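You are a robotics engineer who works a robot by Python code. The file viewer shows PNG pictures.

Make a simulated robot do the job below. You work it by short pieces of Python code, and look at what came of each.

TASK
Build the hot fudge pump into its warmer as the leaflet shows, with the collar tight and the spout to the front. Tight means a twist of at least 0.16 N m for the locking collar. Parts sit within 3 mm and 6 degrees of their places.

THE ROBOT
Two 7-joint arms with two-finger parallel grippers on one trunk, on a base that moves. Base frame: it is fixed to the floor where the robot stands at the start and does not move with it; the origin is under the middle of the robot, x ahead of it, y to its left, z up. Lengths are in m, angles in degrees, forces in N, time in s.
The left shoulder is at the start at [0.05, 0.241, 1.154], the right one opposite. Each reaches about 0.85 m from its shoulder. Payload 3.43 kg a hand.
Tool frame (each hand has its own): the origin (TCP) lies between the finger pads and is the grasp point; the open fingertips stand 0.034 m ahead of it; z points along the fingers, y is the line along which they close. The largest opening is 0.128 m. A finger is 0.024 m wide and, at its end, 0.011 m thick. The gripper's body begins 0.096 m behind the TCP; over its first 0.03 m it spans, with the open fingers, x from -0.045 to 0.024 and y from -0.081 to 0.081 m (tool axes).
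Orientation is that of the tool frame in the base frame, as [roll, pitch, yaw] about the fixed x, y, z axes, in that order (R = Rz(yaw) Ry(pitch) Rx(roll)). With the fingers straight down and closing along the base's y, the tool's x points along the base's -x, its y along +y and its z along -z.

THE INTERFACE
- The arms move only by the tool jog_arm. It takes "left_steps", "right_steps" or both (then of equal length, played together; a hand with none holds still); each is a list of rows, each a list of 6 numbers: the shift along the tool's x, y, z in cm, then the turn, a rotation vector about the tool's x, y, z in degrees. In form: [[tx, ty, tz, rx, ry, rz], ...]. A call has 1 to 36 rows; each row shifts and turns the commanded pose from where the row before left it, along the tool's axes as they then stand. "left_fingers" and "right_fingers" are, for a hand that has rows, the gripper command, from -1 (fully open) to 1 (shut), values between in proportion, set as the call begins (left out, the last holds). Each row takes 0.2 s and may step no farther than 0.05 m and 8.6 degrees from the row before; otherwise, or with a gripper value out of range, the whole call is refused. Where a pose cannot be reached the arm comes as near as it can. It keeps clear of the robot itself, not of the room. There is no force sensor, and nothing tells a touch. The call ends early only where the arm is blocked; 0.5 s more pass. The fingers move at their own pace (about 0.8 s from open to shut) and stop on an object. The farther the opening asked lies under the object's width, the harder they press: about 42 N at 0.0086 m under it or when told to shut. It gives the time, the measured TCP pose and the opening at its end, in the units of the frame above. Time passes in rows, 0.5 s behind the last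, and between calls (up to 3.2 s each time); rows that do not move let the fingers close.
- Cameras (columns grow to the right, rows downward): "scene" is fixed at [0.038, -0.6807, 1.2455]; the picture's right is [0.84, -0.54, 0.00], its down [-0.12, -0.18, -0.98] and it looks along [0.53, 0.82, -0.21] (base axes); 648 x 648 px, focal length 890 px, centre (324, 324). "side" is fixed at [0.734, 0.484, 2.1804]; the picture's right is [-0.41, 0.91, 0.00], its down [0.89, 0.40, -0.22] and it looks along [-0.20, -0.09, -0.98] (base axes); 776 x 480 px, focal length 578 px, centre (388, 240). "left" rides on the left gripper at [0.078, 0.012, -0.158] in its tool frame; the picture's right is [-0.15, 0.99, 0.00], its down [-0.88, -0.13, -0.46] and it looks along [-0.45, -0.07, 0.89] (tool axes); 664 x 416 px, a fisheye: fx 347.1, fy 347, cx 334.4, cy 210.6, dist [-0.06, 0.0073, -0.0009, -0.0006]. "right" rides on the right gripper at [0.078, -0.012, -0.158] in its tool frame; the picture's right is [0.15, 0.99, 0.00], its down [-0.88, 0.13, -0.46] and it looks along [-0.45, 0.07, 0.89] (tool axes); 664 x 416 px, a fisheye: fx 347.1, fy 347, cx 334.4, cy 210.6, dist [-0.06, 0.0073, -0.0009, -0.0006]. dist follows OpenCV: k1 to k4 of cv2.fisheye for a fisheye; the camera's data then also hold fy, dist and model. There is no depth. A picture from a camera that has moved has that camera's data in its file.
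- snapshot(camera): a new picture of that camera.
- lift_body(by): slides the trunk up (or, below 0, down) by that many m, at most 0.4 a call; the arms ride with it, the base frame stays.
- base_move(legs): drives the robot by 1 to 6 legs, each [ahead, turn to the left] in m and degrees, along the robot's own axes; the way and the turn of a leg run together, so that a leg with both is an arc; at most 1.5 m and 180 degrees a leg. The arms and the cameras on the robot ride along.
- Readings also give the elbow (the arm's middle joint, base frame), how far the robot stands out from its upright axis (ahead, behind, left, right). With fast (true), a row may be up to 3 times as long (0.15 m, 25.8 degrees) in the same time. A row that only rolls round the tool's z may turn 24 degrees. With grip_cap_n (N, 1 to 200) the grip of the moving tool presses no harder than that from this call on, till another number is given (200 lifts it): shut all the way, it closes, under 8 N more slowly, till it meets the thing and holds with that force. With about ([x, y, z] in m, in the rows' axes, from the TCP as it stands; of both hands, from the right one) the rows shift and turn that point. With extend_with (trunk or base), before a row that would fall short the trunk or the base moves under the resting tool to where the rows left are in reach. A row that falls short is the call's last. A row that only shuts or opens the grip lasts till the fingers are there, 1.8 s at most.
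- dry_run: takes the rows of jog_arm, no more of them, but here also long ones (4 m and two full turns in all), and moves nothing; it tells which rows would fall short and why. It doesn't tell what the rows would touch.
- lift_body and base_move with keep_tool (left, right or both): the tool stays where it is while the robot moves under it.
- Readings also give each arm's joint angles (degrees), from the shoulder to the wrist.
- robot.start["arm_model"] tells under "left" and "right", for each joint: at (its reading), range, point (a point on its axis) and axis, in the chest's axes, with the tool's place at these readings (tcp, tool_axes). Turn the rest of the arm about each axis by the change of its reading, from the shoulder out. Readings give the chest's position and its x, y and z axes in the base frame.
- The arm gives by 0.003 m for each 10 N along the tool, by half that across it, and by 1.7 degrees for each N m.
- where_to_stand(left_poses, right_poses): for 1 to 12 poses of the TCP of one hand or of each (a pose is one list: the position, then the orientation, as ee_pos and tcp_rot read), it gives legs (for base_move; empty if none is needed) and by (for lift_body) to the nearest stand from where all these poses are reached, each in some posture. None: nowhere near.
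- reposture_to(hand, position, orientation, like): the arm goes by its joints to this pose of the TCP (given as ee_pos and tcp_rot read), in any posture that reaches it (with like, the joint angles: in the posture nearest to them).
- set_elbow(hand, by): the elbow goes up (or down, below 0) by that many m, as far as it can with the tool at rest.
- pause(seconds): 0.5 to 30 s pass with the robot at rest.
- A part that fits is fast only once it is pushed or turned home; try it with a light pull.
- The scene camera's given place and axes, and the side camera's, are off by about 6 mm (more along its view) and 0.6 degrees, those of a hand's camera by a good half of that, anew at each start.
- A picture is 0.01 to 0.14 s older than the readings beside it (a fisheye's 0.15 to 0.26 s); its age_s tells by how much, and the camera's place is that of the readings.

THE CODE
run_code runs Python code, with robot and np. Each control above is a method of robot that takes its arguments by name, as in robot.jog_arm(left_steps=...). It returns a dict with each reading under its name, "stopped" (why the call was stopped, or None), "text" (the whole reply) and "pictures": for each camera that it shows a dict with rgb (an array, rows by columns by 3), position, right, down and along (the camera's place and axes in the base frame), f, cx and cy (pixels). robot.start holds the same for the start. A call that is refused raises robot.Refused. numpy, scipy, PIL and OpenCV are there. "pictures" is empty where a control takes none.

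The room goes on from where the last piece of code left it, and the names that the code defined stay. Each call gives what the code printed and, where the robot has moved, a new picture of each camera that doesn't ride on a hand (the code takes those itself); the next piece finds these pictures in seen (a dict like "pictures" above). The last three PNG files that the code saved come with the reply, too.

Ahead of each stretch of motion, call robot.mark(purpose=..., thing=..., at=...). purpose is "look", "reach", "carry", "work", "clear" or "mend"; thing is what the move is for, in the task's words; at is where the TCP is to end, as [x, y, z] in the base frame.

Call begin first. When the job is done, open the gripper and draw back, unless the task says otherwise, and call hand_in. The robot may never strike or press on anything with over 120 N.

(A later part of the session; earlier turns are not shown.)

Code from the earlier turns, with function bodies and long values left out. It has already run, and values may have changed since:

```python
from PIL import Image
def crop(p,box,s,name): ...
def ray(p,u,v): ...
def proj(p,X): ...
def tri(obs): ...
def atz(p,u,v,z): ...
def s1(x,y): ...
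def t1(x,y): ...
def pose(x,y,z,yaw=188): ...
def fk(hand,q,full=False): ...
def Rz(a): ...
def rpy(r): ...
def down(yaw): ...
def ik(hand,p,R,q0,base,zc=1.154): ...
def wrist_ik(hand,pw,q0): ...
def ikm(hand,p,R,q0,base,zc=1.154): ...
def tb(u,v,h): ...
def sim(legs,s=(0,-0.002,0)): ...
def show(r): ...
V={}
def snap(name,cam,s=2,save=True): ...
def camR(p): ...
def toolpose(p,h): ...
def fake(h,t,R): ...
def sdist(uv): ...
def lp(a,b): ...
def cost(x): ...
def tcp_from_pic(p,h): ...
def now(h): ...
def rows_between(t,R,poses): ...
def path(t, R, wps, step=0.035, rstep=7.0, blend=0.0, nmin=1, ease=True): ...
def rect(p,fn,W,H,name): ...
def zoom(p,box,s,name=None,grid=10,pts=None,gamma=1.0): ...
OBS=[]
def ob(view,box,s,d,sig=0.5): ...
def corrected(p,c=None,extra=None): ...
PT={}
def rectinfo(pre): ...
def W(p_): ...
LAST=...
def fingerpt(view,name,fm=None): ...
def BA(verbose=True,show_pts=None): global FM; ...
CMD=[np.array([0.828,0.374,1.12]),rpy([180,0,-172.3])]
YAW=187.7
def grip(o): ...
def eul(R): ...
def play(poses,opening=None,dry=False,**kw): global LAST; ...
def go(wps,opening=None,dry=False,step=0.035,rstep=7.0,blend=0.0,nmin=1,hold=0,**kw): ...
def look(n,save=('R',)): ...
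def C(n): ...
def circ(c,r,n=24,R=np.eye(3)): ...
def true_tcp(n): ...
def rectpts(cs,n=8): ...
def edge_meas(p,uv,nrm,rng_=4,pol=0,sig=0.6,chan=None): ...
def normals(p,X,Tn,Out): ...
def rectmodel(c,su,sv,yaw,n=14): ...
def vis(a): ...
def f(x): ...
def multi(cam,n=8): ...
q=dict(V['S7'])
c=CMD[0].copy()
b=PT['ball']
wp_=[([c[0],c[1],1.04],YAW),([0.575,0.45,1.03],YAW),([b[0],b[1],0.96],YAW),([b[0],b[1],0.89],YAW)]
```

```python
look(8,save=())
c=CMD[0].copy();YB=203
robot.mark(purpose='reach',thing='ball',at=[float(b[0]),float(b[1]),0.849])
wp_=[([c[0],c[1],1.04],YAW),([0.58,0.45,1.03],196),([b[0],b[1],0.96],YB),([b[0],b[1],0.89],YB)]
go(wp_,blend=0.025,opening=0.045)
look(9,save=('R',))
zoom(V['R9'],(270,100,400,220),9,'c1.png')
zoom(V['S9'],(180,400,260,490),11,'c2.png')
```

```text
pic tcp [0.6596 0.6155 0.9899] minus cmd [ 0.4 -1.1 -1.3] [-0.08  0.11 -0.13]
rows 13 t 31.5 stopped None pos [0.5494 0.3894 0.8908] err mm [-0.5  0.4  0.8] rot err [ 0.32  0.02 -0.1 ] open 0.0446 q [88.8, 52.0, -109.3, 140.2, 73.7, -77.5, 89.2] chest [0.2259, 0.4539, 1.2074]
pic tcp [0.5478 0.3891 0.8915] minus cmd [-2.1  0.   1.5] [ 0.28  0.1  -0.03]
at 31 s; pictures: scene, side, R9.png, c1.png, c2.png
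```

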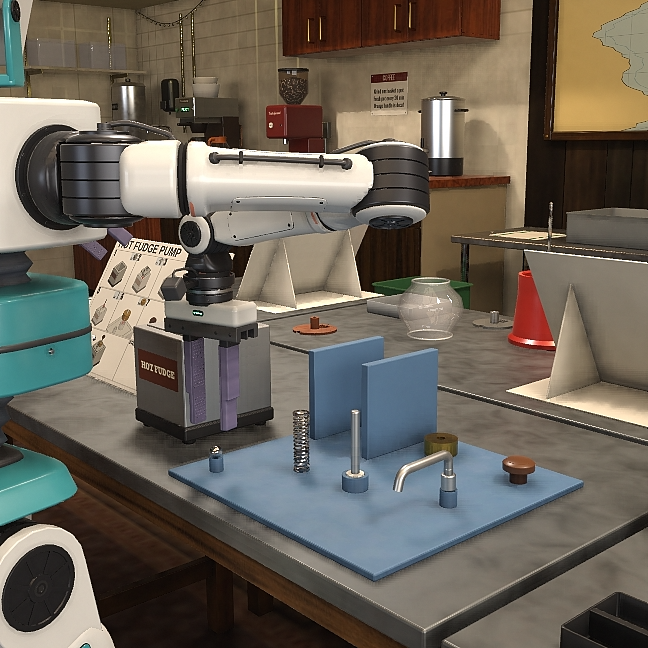

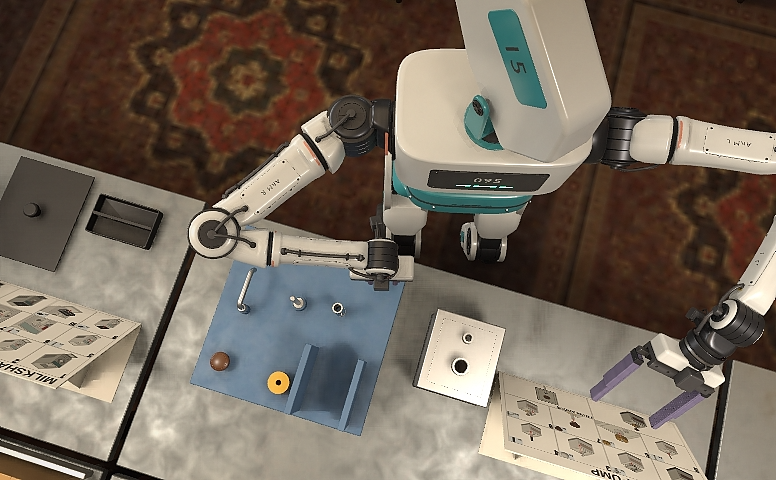

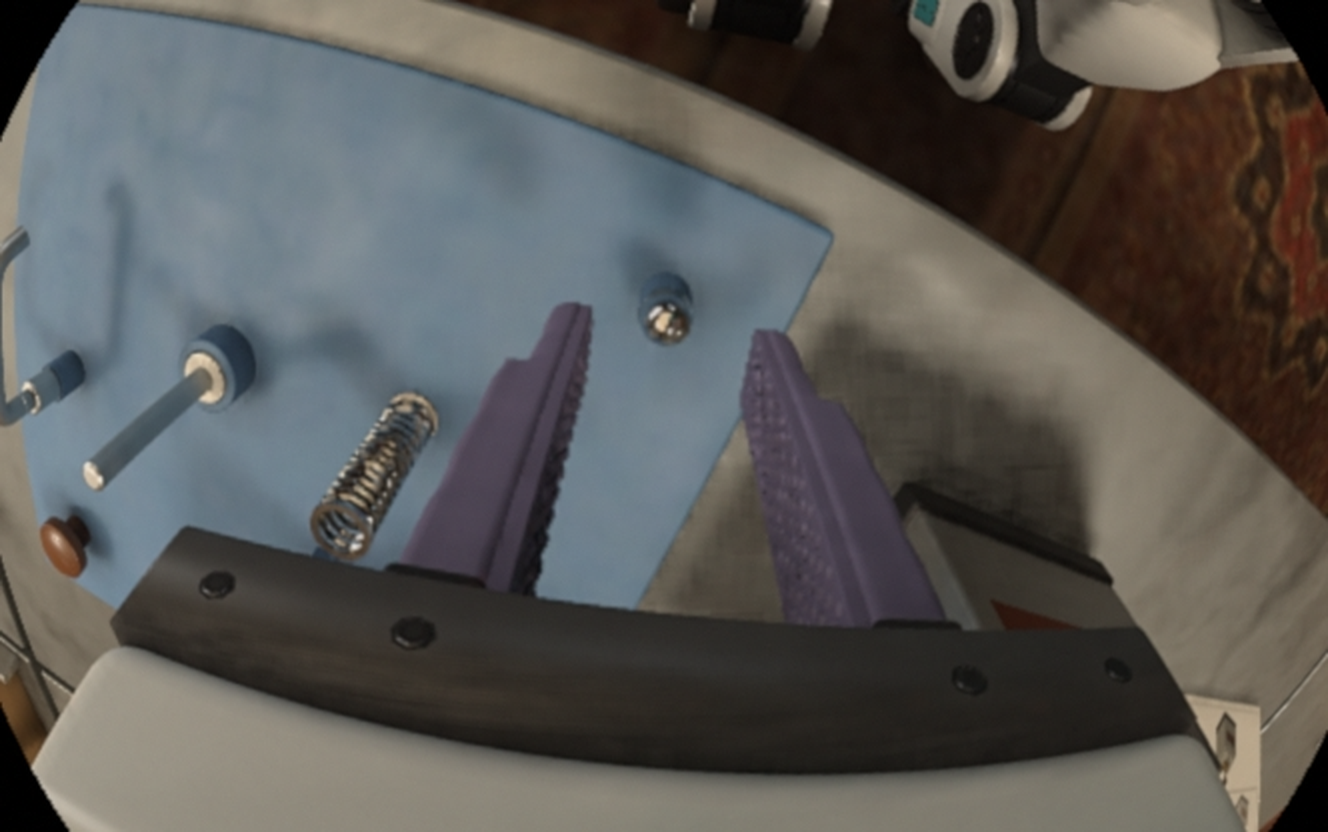

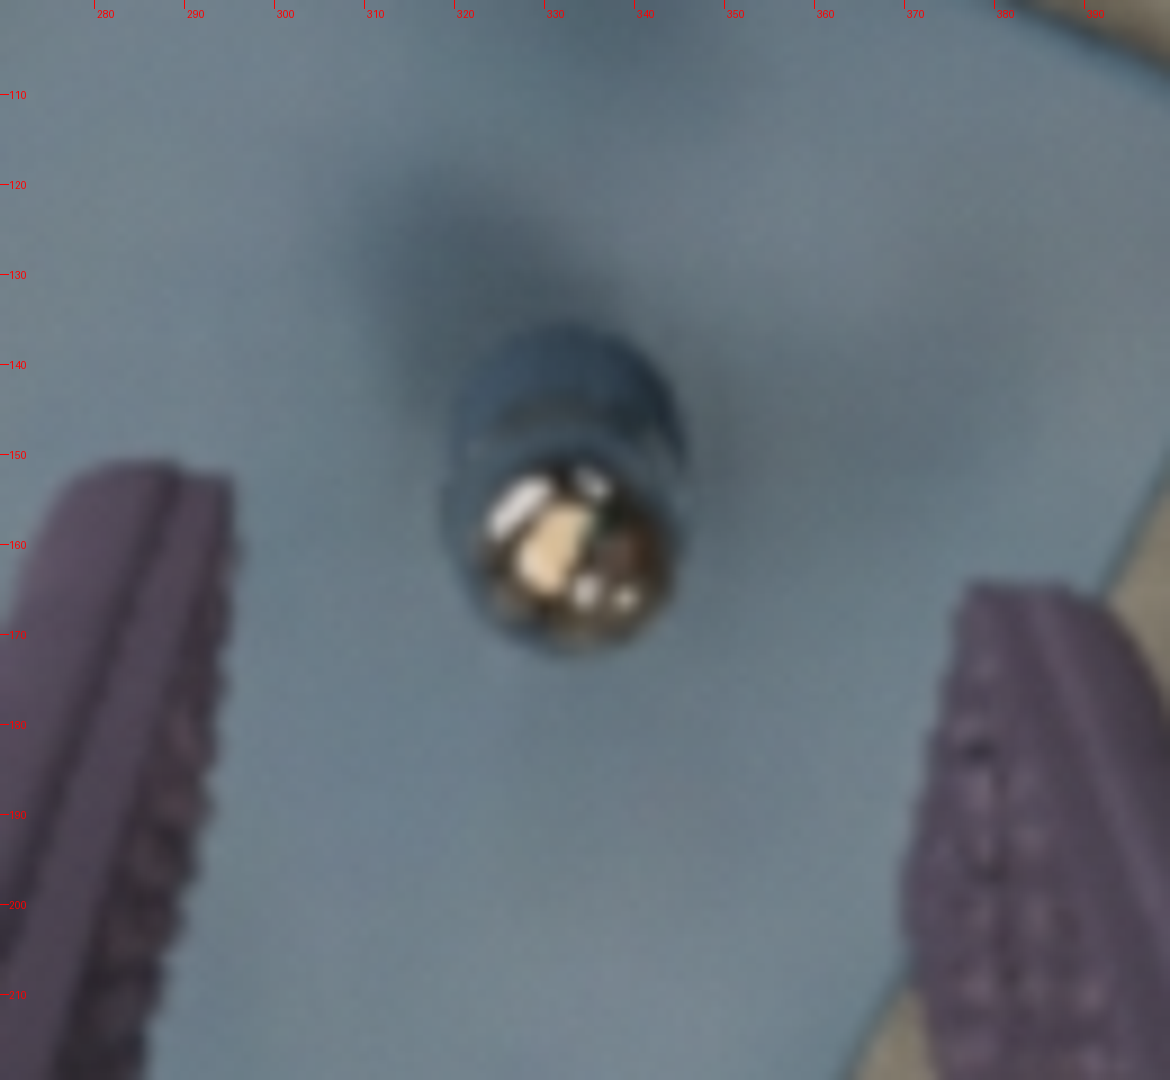

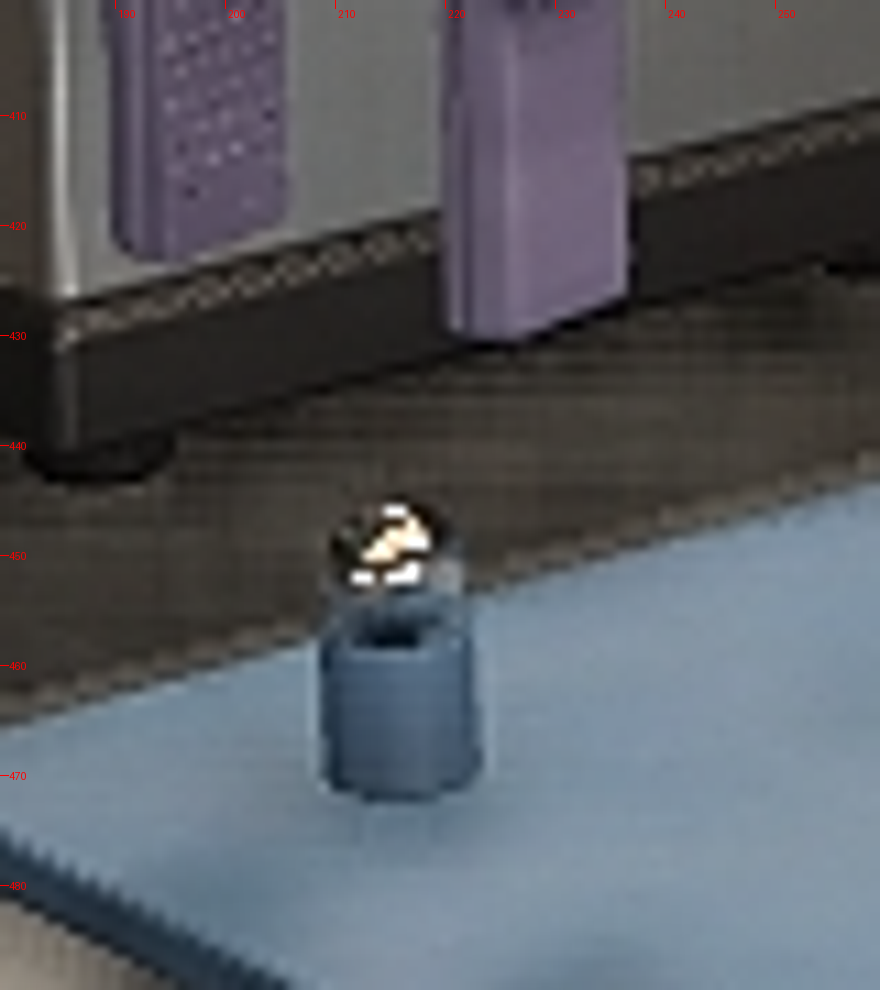

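```python
OBS[:]=[o for o in OBS if o[1]!='ball'];PT.pop('ball')
ob('R9',(270,100),9,dict(ball=(567,536)),0.7)
ob('S9',(180,400),11,dict(ball=(396,572),post=(399,625),postb=(402,772)),0.5)
ob('S9',(180,400),11,{'@right++':(165,262),'@right-+':(288,225)},0.6)
ob('R9',(270,100),9,{'@right+-':(235,475),'@right++':(965,580)},0.7)
ob('R9',(0,0),2,dict(matFL=(835,237)),0.7)
zoom(V['R9'],(30,150,230,290),7,'c1.png')
zoom(V['R5'],(35,35,180,115),10,'c2.png')
a=zoom(V['T9'],(445,325,480,380),14);b_=zoom(V['S9'],(280,398,380,498),10)
im=Image.new('RGB',(1500,1000));im.paste(a,(0,0));im.paste(b_,(495,0));im.save('c3.png')
```

```text
at 31 s; pictures: c1.png, c2.png, c3.png
```

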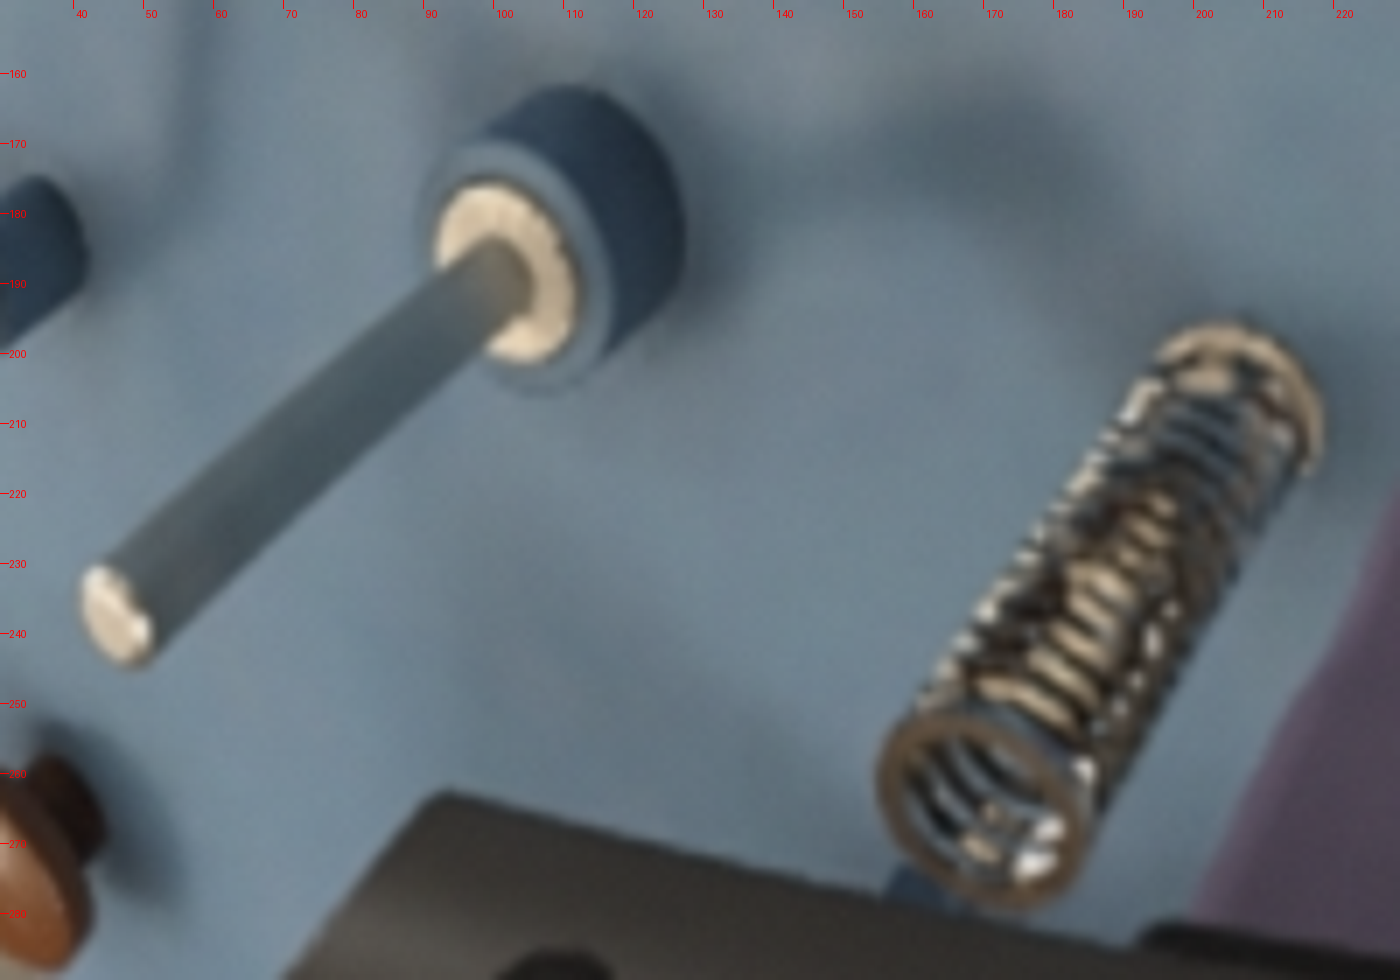

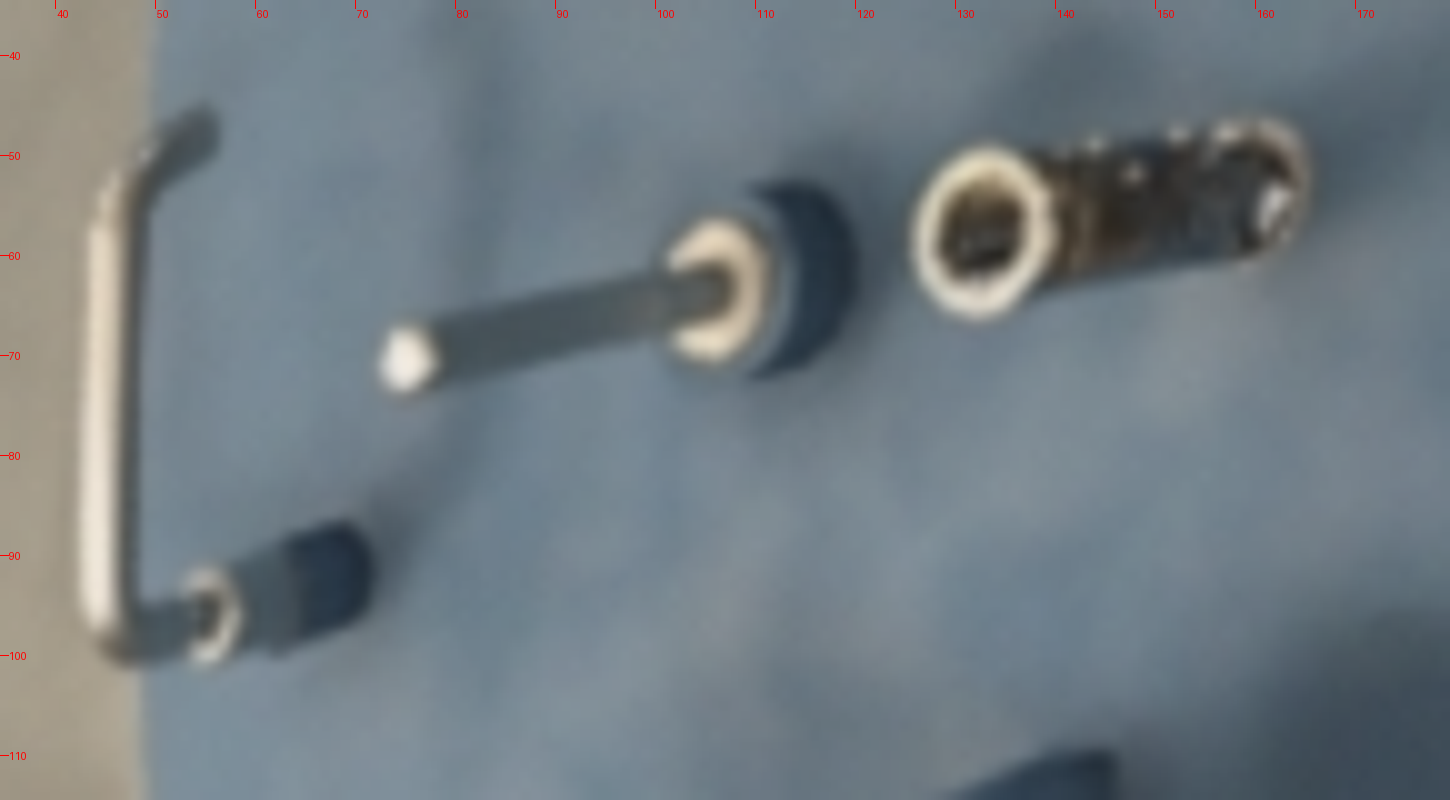

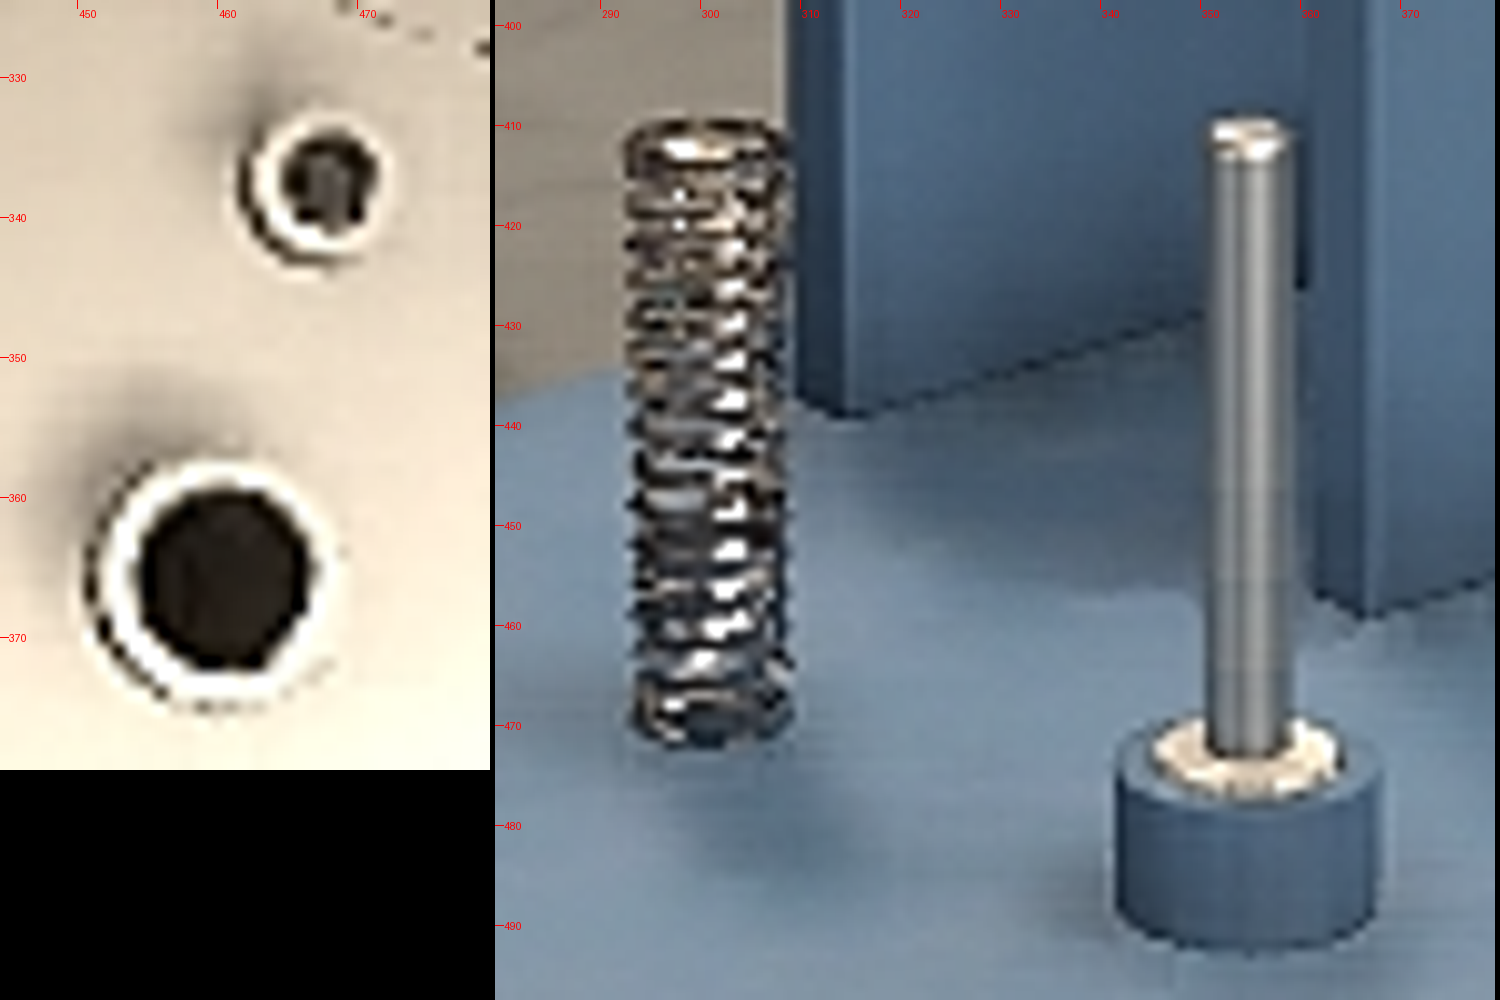

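```python
OBS[:]=[o for o in OBS if not(o[0]=='S0' and o[1] in('spring','rod'))]
ob('R9',(30,150),7,dict(rod=(114,615),piston=(507,274),spring=(983,812)),0.4)
ob('R5',(35,35),10,dict(rod=(406,360),piston=(713,290),spring=(985,232),hub=(208,615)),0.4)
ob('T9',(445,325),14,dict(outlet2=(329,182),neck2=(225,578)),0.3)
ob('S9',(280,398),10,dict(rod=(1249-495,135),piston=(1249-495,753),spring=(707-495,143)),0.4)
ob('R1',(170,20),5,dict(piston=(795,106),hub=(337,130)),0.5)
ob('S0',(190,300),4,dict(hub=(1034,700)),0.5)
# the commanded pose is a second reading of each hand view: use the mean as the prior
BA(show_pts=['ball','rod','piston','spring','neck2','outlet2','hub','collar','matFL','matFR','matBR'])
print(true_tcp('R9')[0],eul(true_tcp('R9')[1]),CMD[0])
def at_axis(p,u,v,xy):
    o,d=ray(p,u,v);s=np.dot(np.array(xy)-o[:2],d[:2])/np.dot(d[:2],d[:2]);return o+s*d
for k in('post','postb'):
    o=[o for o in OBS if o[1]==k][0];print(k,at_axis(C('S9'),o[2],o[3],PT['ball'][:2]))
```

```text
scene [ -5.9  -0.5 -16.5] [0.48 0.47 0.45] sd [1.1 1.5 1.7] [0.05 0.05 0.08]
side [ 0.5 -1.8 -8.5] [ 0.03  0.09 -0.06] sd [3.  3.3 2.3] [0.15 0.13 0.09]
left [-0.   1.2  7.9] [-0.02  0.12 -0.13] sd [0.7 0.9 1.2] [0.15 0.1  0.11]
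right [0.  1.6 6.3] [-0.14  0.15  0.05] sd [0.3 0.8 1.1] [0.11 0.09 0.06]
finger [ 0.3 -0.4  1.2 -1.2] [0.5 0.1 0.2 1.2]
ball [0.5506 0.3895 0.8179] [0.8 0.8 1.5]
collar [0.8582 0.2644 0.8144] [0.8 0.5 1.5]
hub [0.7396 0.1125 0.8316] [0.9 0.8 1.4]
matBR [0.9461 0.0714 0.7899] [1.1 0.9 1.7]
matFL [0.4959 0.4321 0.7884] [0.8 0.8 1.7]
matFR [0.554  0.018  0.7894] [1.2 1.3 1.6]
neck2 [0.6609 0.6166 0.9798] [0.8 0.5 1.9]
outlet2 [0.6016 0.6085 0.9769] [0.6 0.5 1.2]
piston [0.6747 0.2249 0.8119] [0.8 0.6 1.3]
rod [0.6743 0.2246 0.8977] [0.7 0.5 1.3]
spring [0.651  0.323  0.8755] [0.7 0.5 1.3]
cost 81.73194311591313 422 [('L1', '@left+-', [1.3, -0.4]), ('L1', '@left++', [-1.0, -0.2]), ('L2', 'wBR', [-0.5, -1.0]), ('L2', 'lidFR', [0.2, -1.2]), ('L3', 'lidFL', [1.3, 0.0]), ('L3', 'iBR', [0.7, 1.1]), ('R1', 'lidFR', [-1.4, 0.0]), ('R1', 'matFL', [0.8, -1.0]), ('R6', 'wFL', [-0.2, 1.2])]
[0.548  0.3886 0.8917] [ 179.7366    0.0161 -157.0344] [0.5499 0.389  0.89  ]
post [0.5508 0.3894 0.8107]
postb [0.5506 0.3895 0.7908]
at 31 s; pictures: none, as the robot has not moved
```

```python
b=PT['ball']
go([([b[0]+0.0008,b[1]+0.0002,0.8468],YB)],step=0.02,opening=0.036)
look(10,save=())
p=C('R10');t,R=true_tcp('R10')
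zoom(p,(270,120,400,240),7,'c1.png',pts=proj(p,np.vstack([circ(b,0.0093),t+R@[0,0,0.0295]])))
zoom(V['S10'],(180,400,260,490),9,'c2.png')
```

```text
rows 4 t 32.7 stopped None pos [0.5514 0.3881 0.8471] err mm [ 0.  -1.6  0.3] rot err [ 0.22 -0.01 -0.1 ] open 0.0357 q [82.5, 50.6, -112.8, 136.1, 65.4, -74.0, 89.0] chest [0.2259, 0.4538, 1.2074]
pic tcp [0.5517 0.3887 0.8465] minus cmd [ 0.3 -1.  -0.3] [ 0.16  0.12 -0.11]
at 33 s; pictures: scene, side, c1.png, c2.png
```

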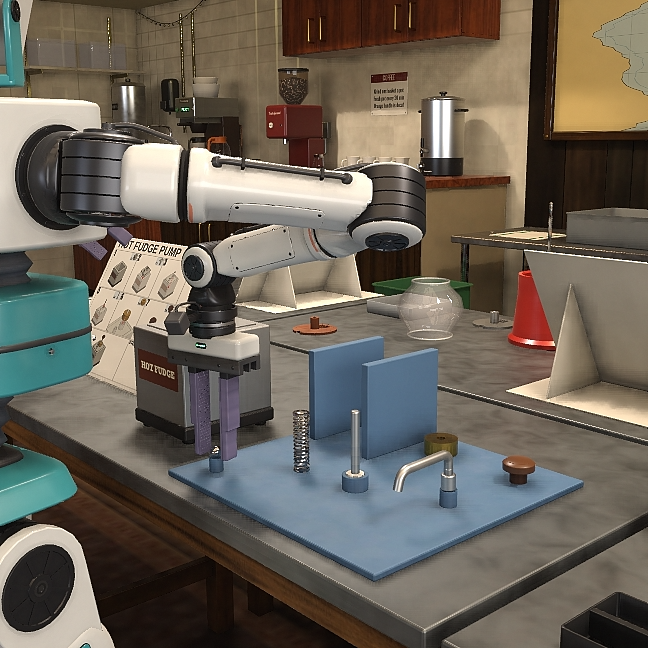

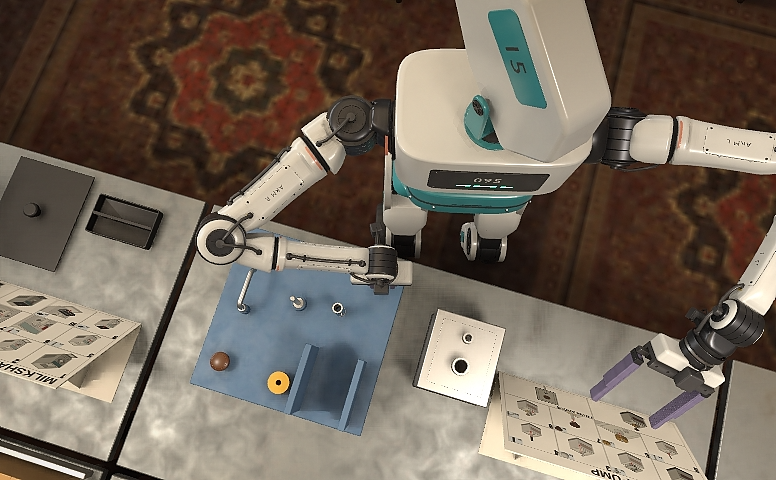

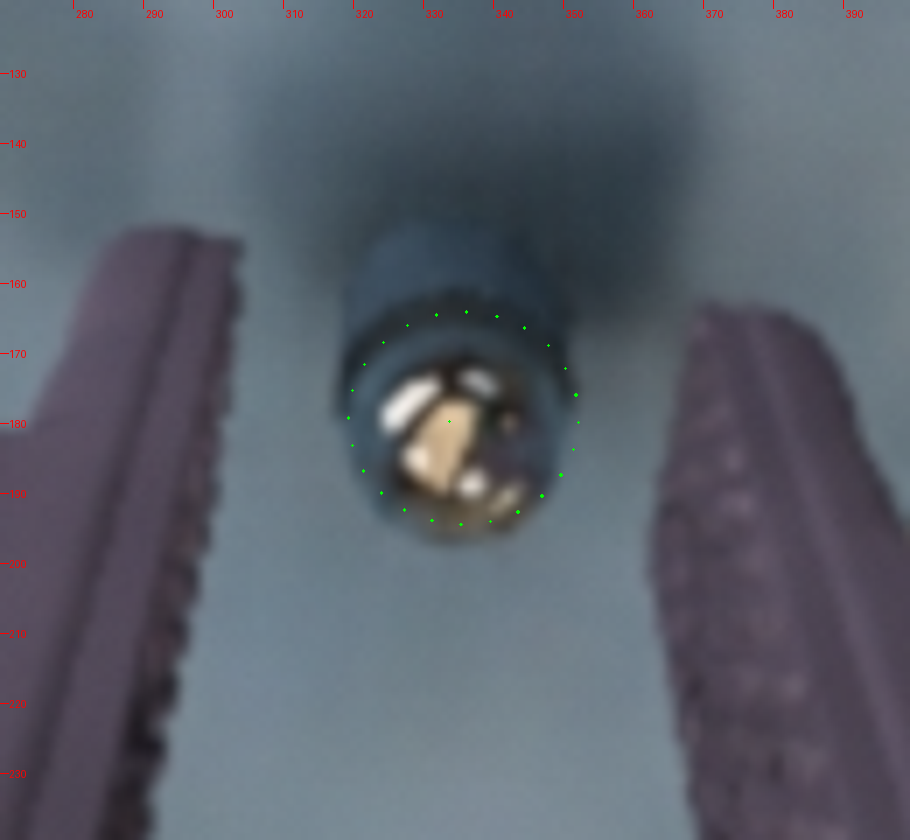

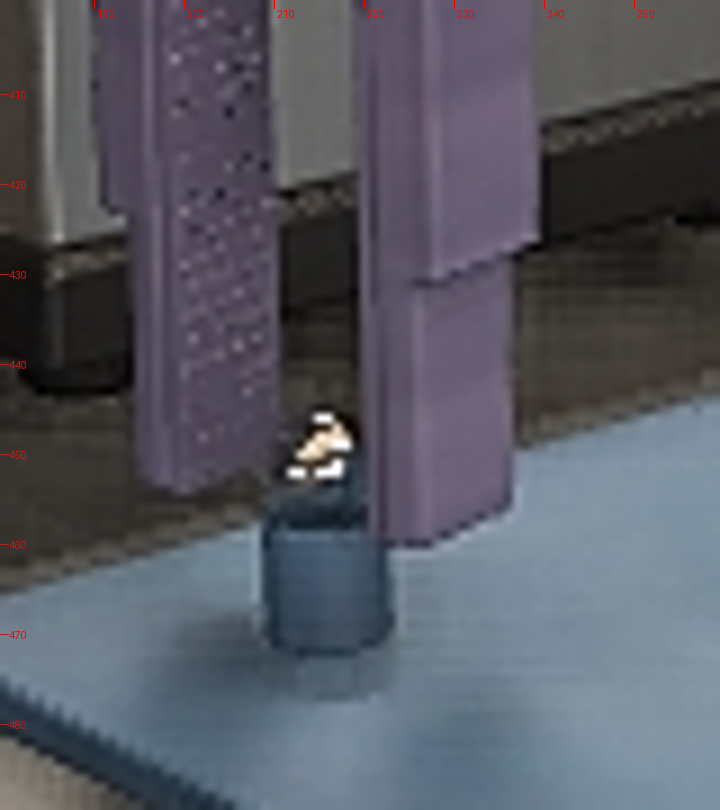

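```python
r=play([(CMD[0],CMD[1])],opening=0.0,grip_cap_n=20)
look(11,save=())
zoom(V['R11'],(270,120,400,240),6,'c1.png')
```

```text
rows 1 t 34.9 stopped None pos [0.5511 0.3881 0.847 ] err mm [-0.3 -1.6  0.2] rot err [ 0.32  0.02 -0.1 ] open 0.0166 q [82.4, 50.6, -112.8, 136.2, 65.3, -74.0, 89.1] chest [0.2259, 0.4538, 1.2074]
pic tcp [0.5513 0.3887 0.8464] minus cmd [-0.1 -1.  -0.4] [ 0.18  0.12 -0.1 ]
at 35 s; pictures: scene, side, c1.png
```

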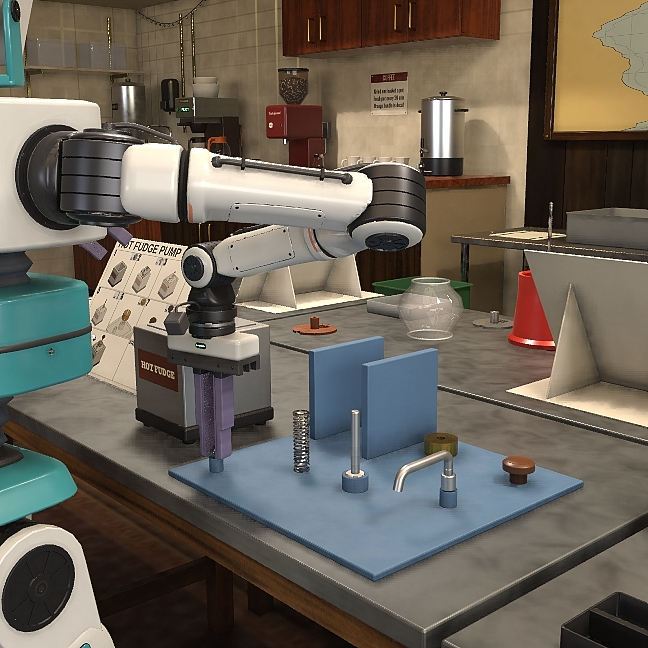

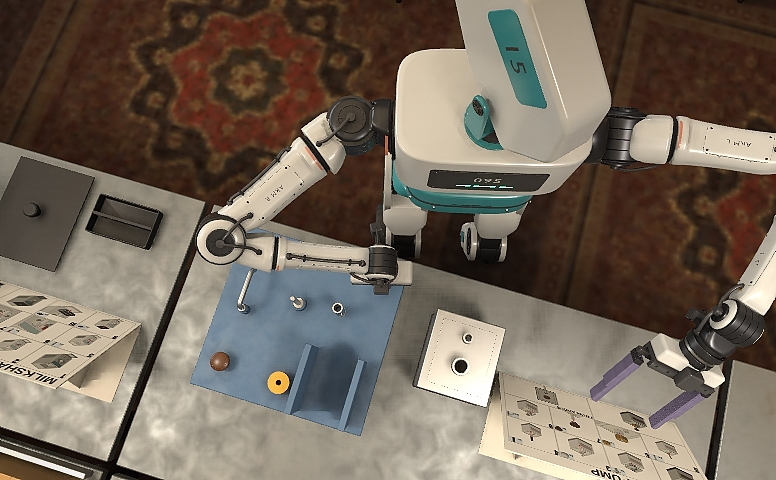

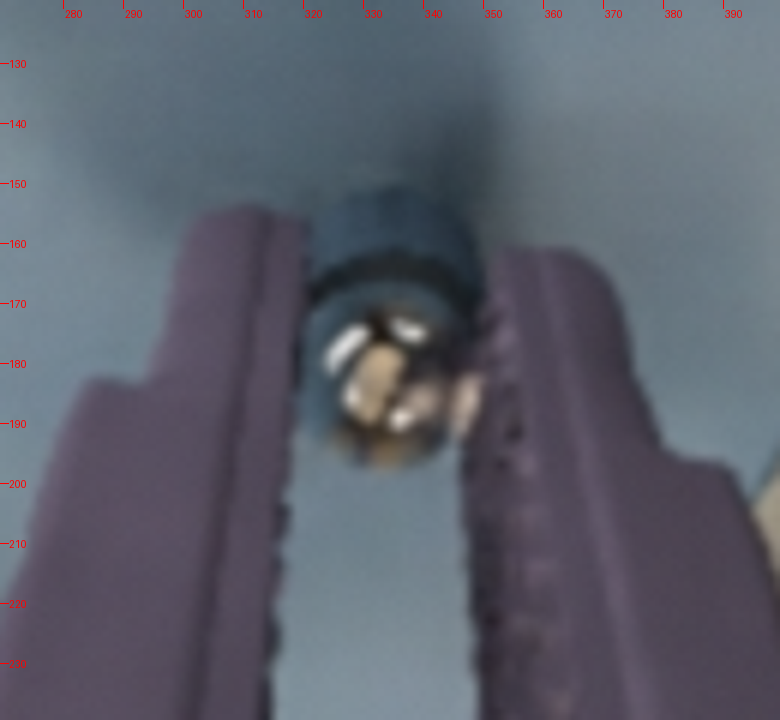

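```python
NK=np.array([0.6610,0.6164]);c=CMD[0].copy()
robot.mark(purpose='carry',thing='ball',at=[0.661,0.6164,1.015])
go([([c[0],c[1],0.97],YB),([0.585,0.46,1.045],196),([NK[0],NK[1],1.05],YAW),([NK[0],NK[1],1.03],YAW)],blend=0.025)
look(12,save=())
p=C('R12');t,R=true_tcp('R12')
zoom(p,(270,30,400,230),6,'c1.png',pts=proj(p,np.vstack([circ([*NK,0.978],0.018),circ(PT['outlet2'],0.007),t+R@[0,0,0.0295]])))
zoom(V['S12'],(160,260,260,345),9,'c2.png')
zoom(V['L12'],(40,60,130,150),10,'c3.png')
```

```text
rows 14 t 38.2 stopped None pos [0.6592 0.6179 1.0288] err mm [-1.8  1.5 -1.2] rot err [-0.1  -0.01  0.2 ] open 0.0166 q [102.3, 12.5, -95.5, 84.9, 102.3, -88.4, 85.7] chest [0.2257, 0.4537, 1.2063]
pic tcp [0.6596 0.6167 1.0274] minus cmd [-1.4  0.3 -2.6] [0.02 0.18 0.21]
at 38 s; pictures: scene, side, c1.png, c2.png, c3.png
```

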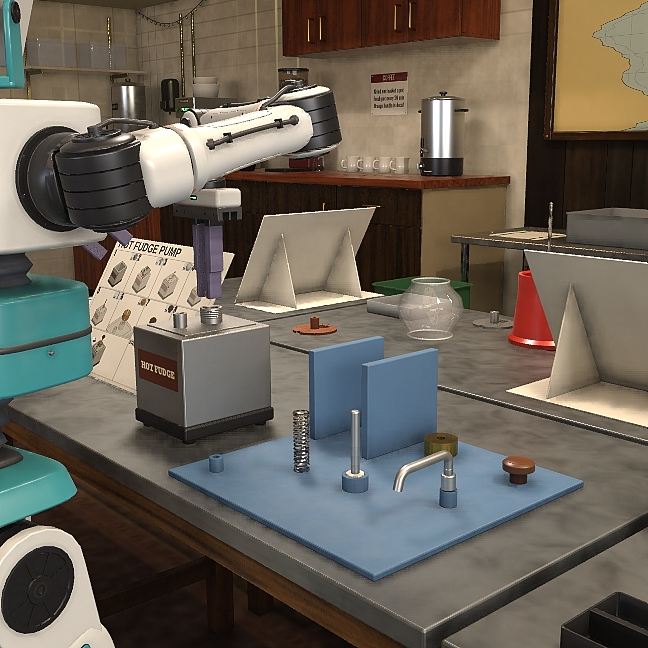

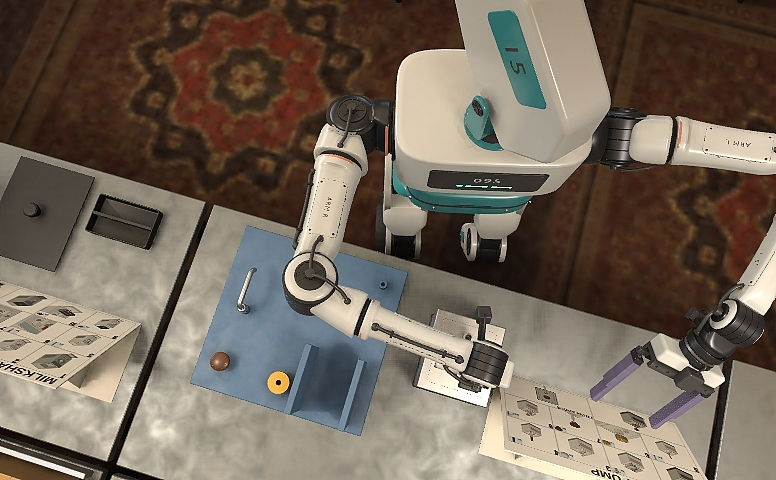

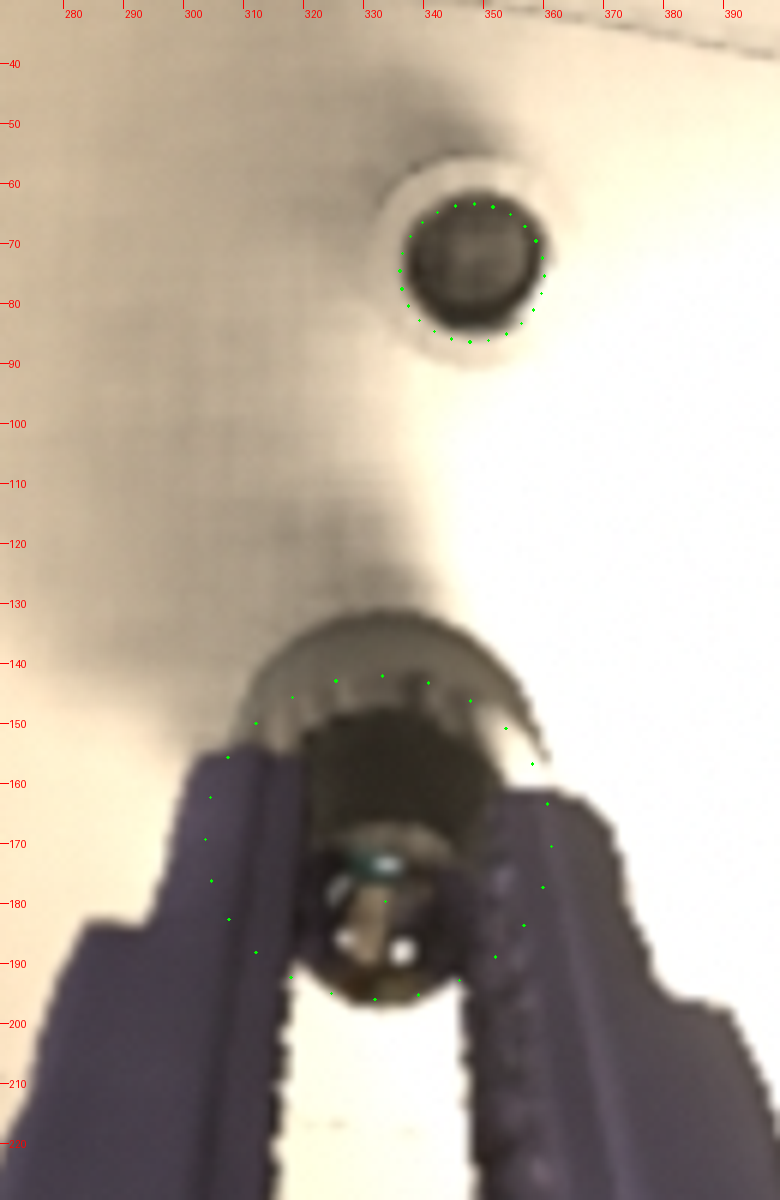

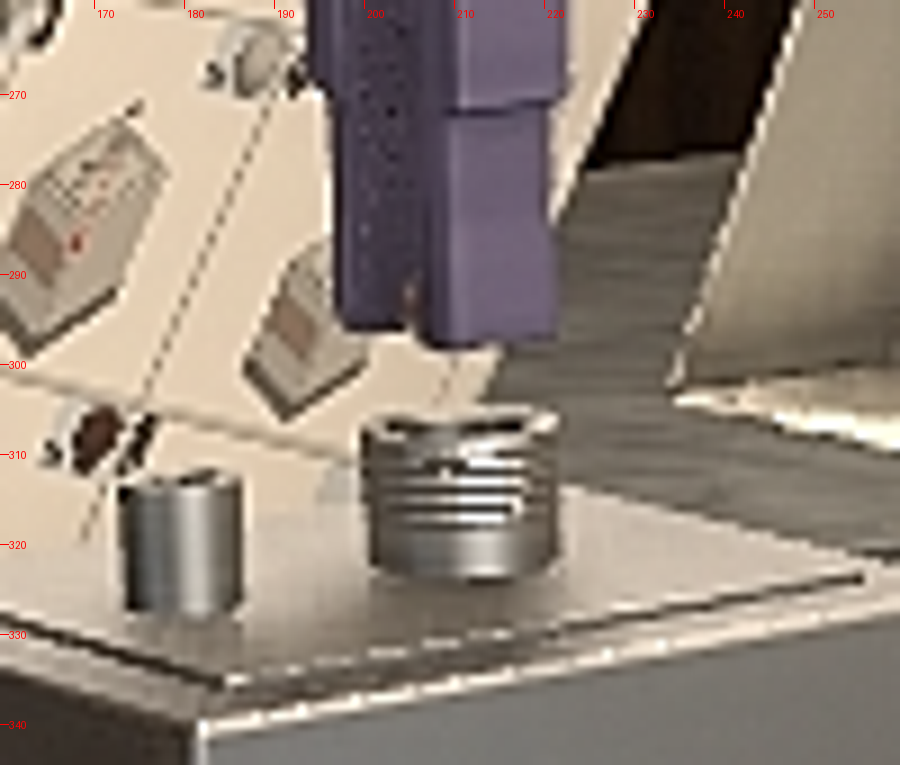

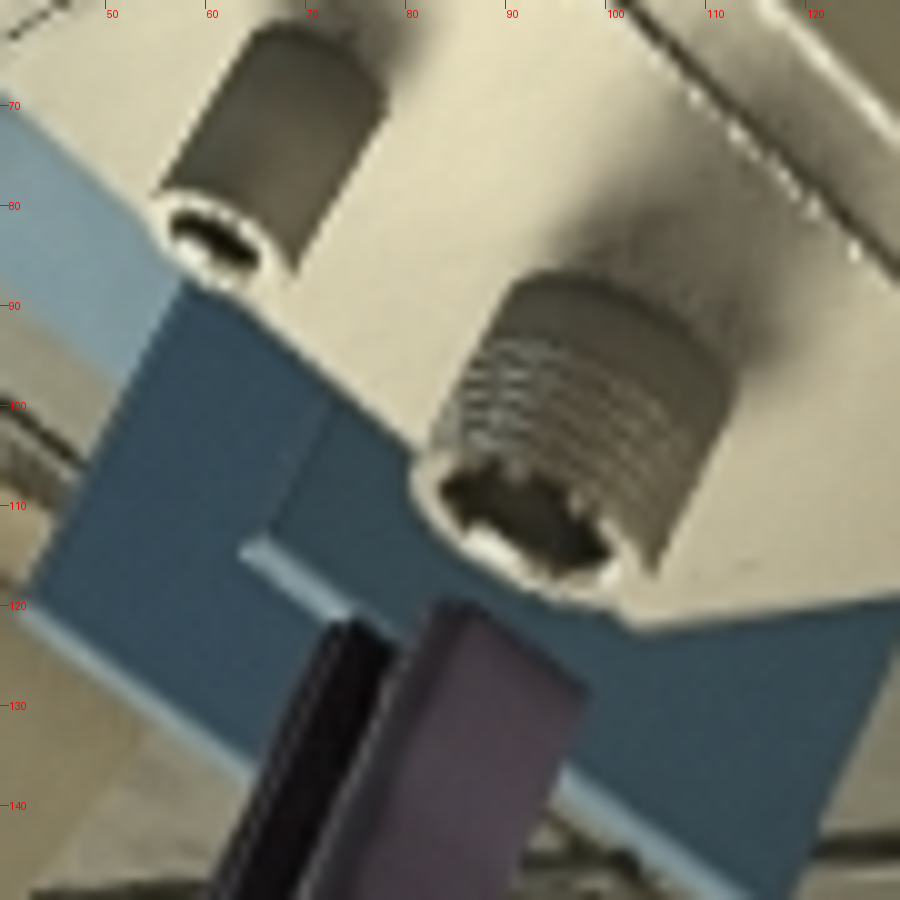

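```python
go([([NK[0]+0.0005,NK[1]-0.0007,1.0158],YAW)],step=0.01)
look(13,save=())
zoom(V['S13'],(160,260,260,345),7,'c2.png')
play([(CMD[0],CMD[1])],opening=0.034)
look(14,save=())
zoom(V['R14'],(270,110,400,240),6,'c1.png')
```

```text
rows 2 t 38.8 stopped None pos [0.6593 0.616  1.0151] err mm [-2.2  0.3 -0.7] rot err [-0.1  -0.01  0.3 ] open 0.0166 q [101.0, 12.9, -96.3, 85.6, 101.1, -87.2, 86.0] chest [0.2258, 0.4537, 1.2063]
pic tcp [0.6604 0.615  1.0143] minus cmd [-1.1 -0.7 -1.5] [-0.19  0.18  0.21]
rows 1 t 39.6 stopped None pos [0.6593 0.616  1.0152] err mm [-2.2  0.3 -0.6] rot err [-0.21  0.07 -0.2 ] open 0.0344 q [101.0, 12.9, -96.3, 85.7, 101.1, -87.2, 86.5] chest [0.2258, 0.4537, 1.2063]
pic tcp [0.6599 0.6159 1.0153] minus cmd [-1.6  0.2 -0.5] [-0.14  0.15 -0.24]
at 40 s; pictures: scene, side, c2.png, c1.png
```

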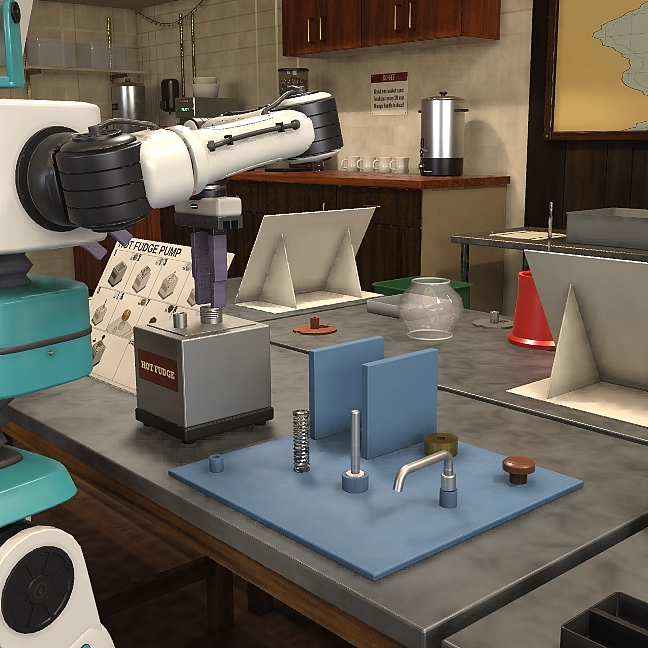

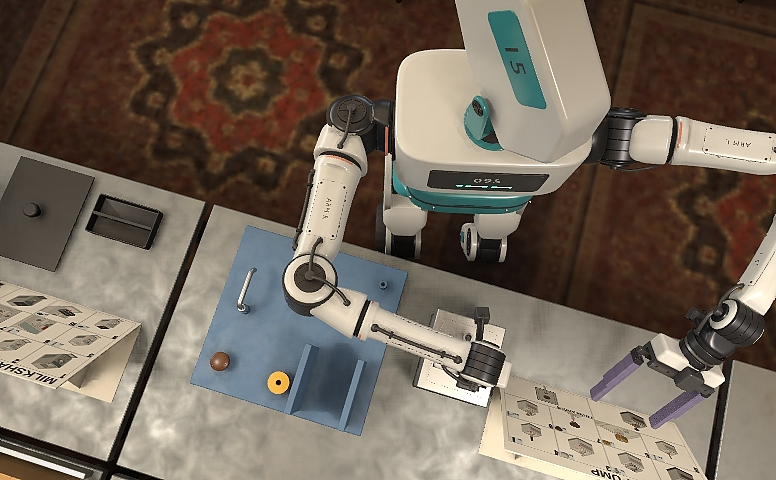

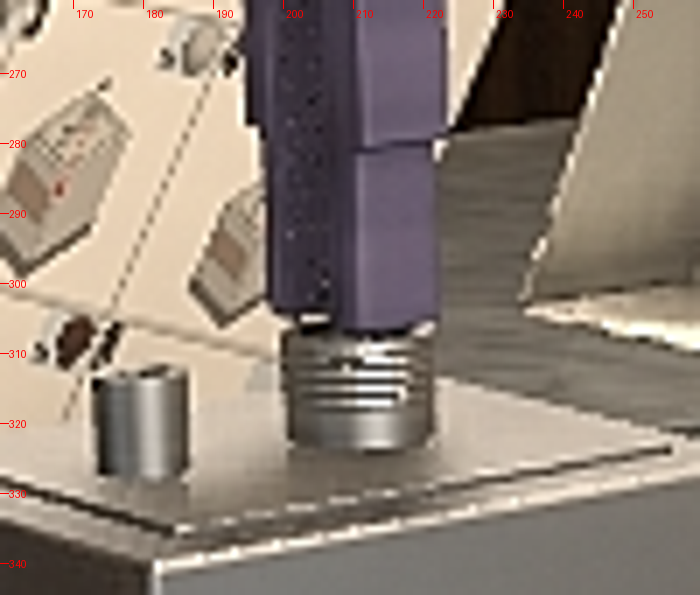

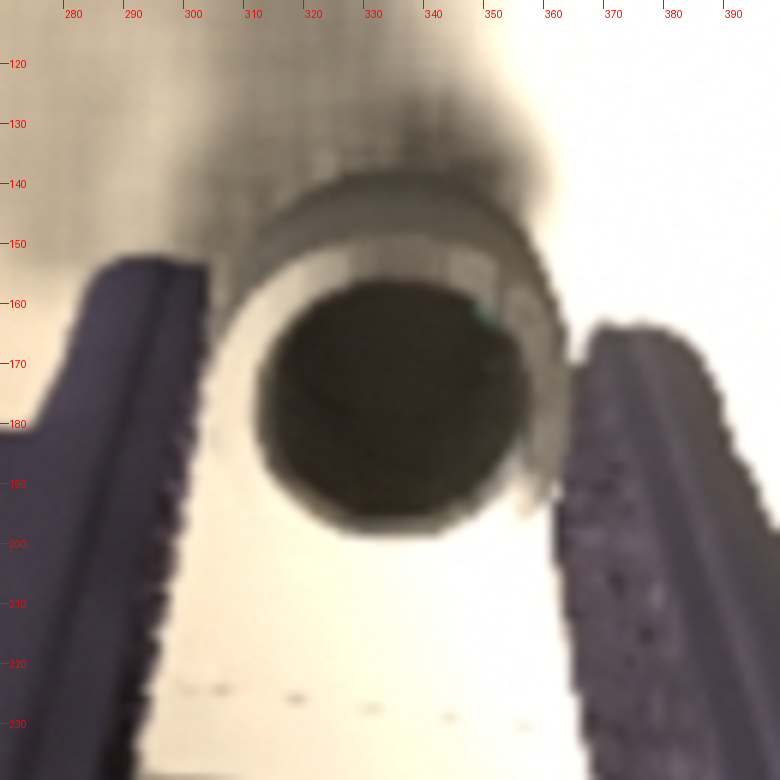

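```python
sp=PT['spring'];c=CMD[0].copy()
robot.mark(purpose='reach',thing='spring',at=[float(sp[0]),float(sp[1]),0.884])
go([([c[0],c[1],1.04],YAW),([0.65,0.46,1.035],YAW),([sp[0],sp[1],0.98],YAW),([sp[0],sp[1],0.925],YAW)],blend=0.025,opening=0.046)
look(15,save=())
p=C('R15')
zoom(p,(270,100,400,230),8,'c1.png',pts=proj(p,np.vstack([circ(sp,0.011),circ([sp[0],sp[1],0.7905],0.011)])))
q=dict(V['T15']);q['rgb']=multi('side');zoom(q,(440,325,485,385),14,'c2.png',gamma=0.6)
```

```text
rows 12 t 42.6 stopped None pos [0.6504 0.3213 0.9244] err mm [-0.6 -1.7 -0.6] rot err [-0.22  0.17 -0.1 ] open 0.0467 q [96.9, 69.3, -107.0, 128.7, 85.4, -80.4, 74.0] chest [0.2264, 0.4535, 1.2026]
pic tcp [0.6511 0.3229 0.9252] minus cmd [ 0.1 -0.1  0.2] [-0.03  0.32 -0.29]
at 43 s; pictures: scene, side, c1.png, c2.png
```

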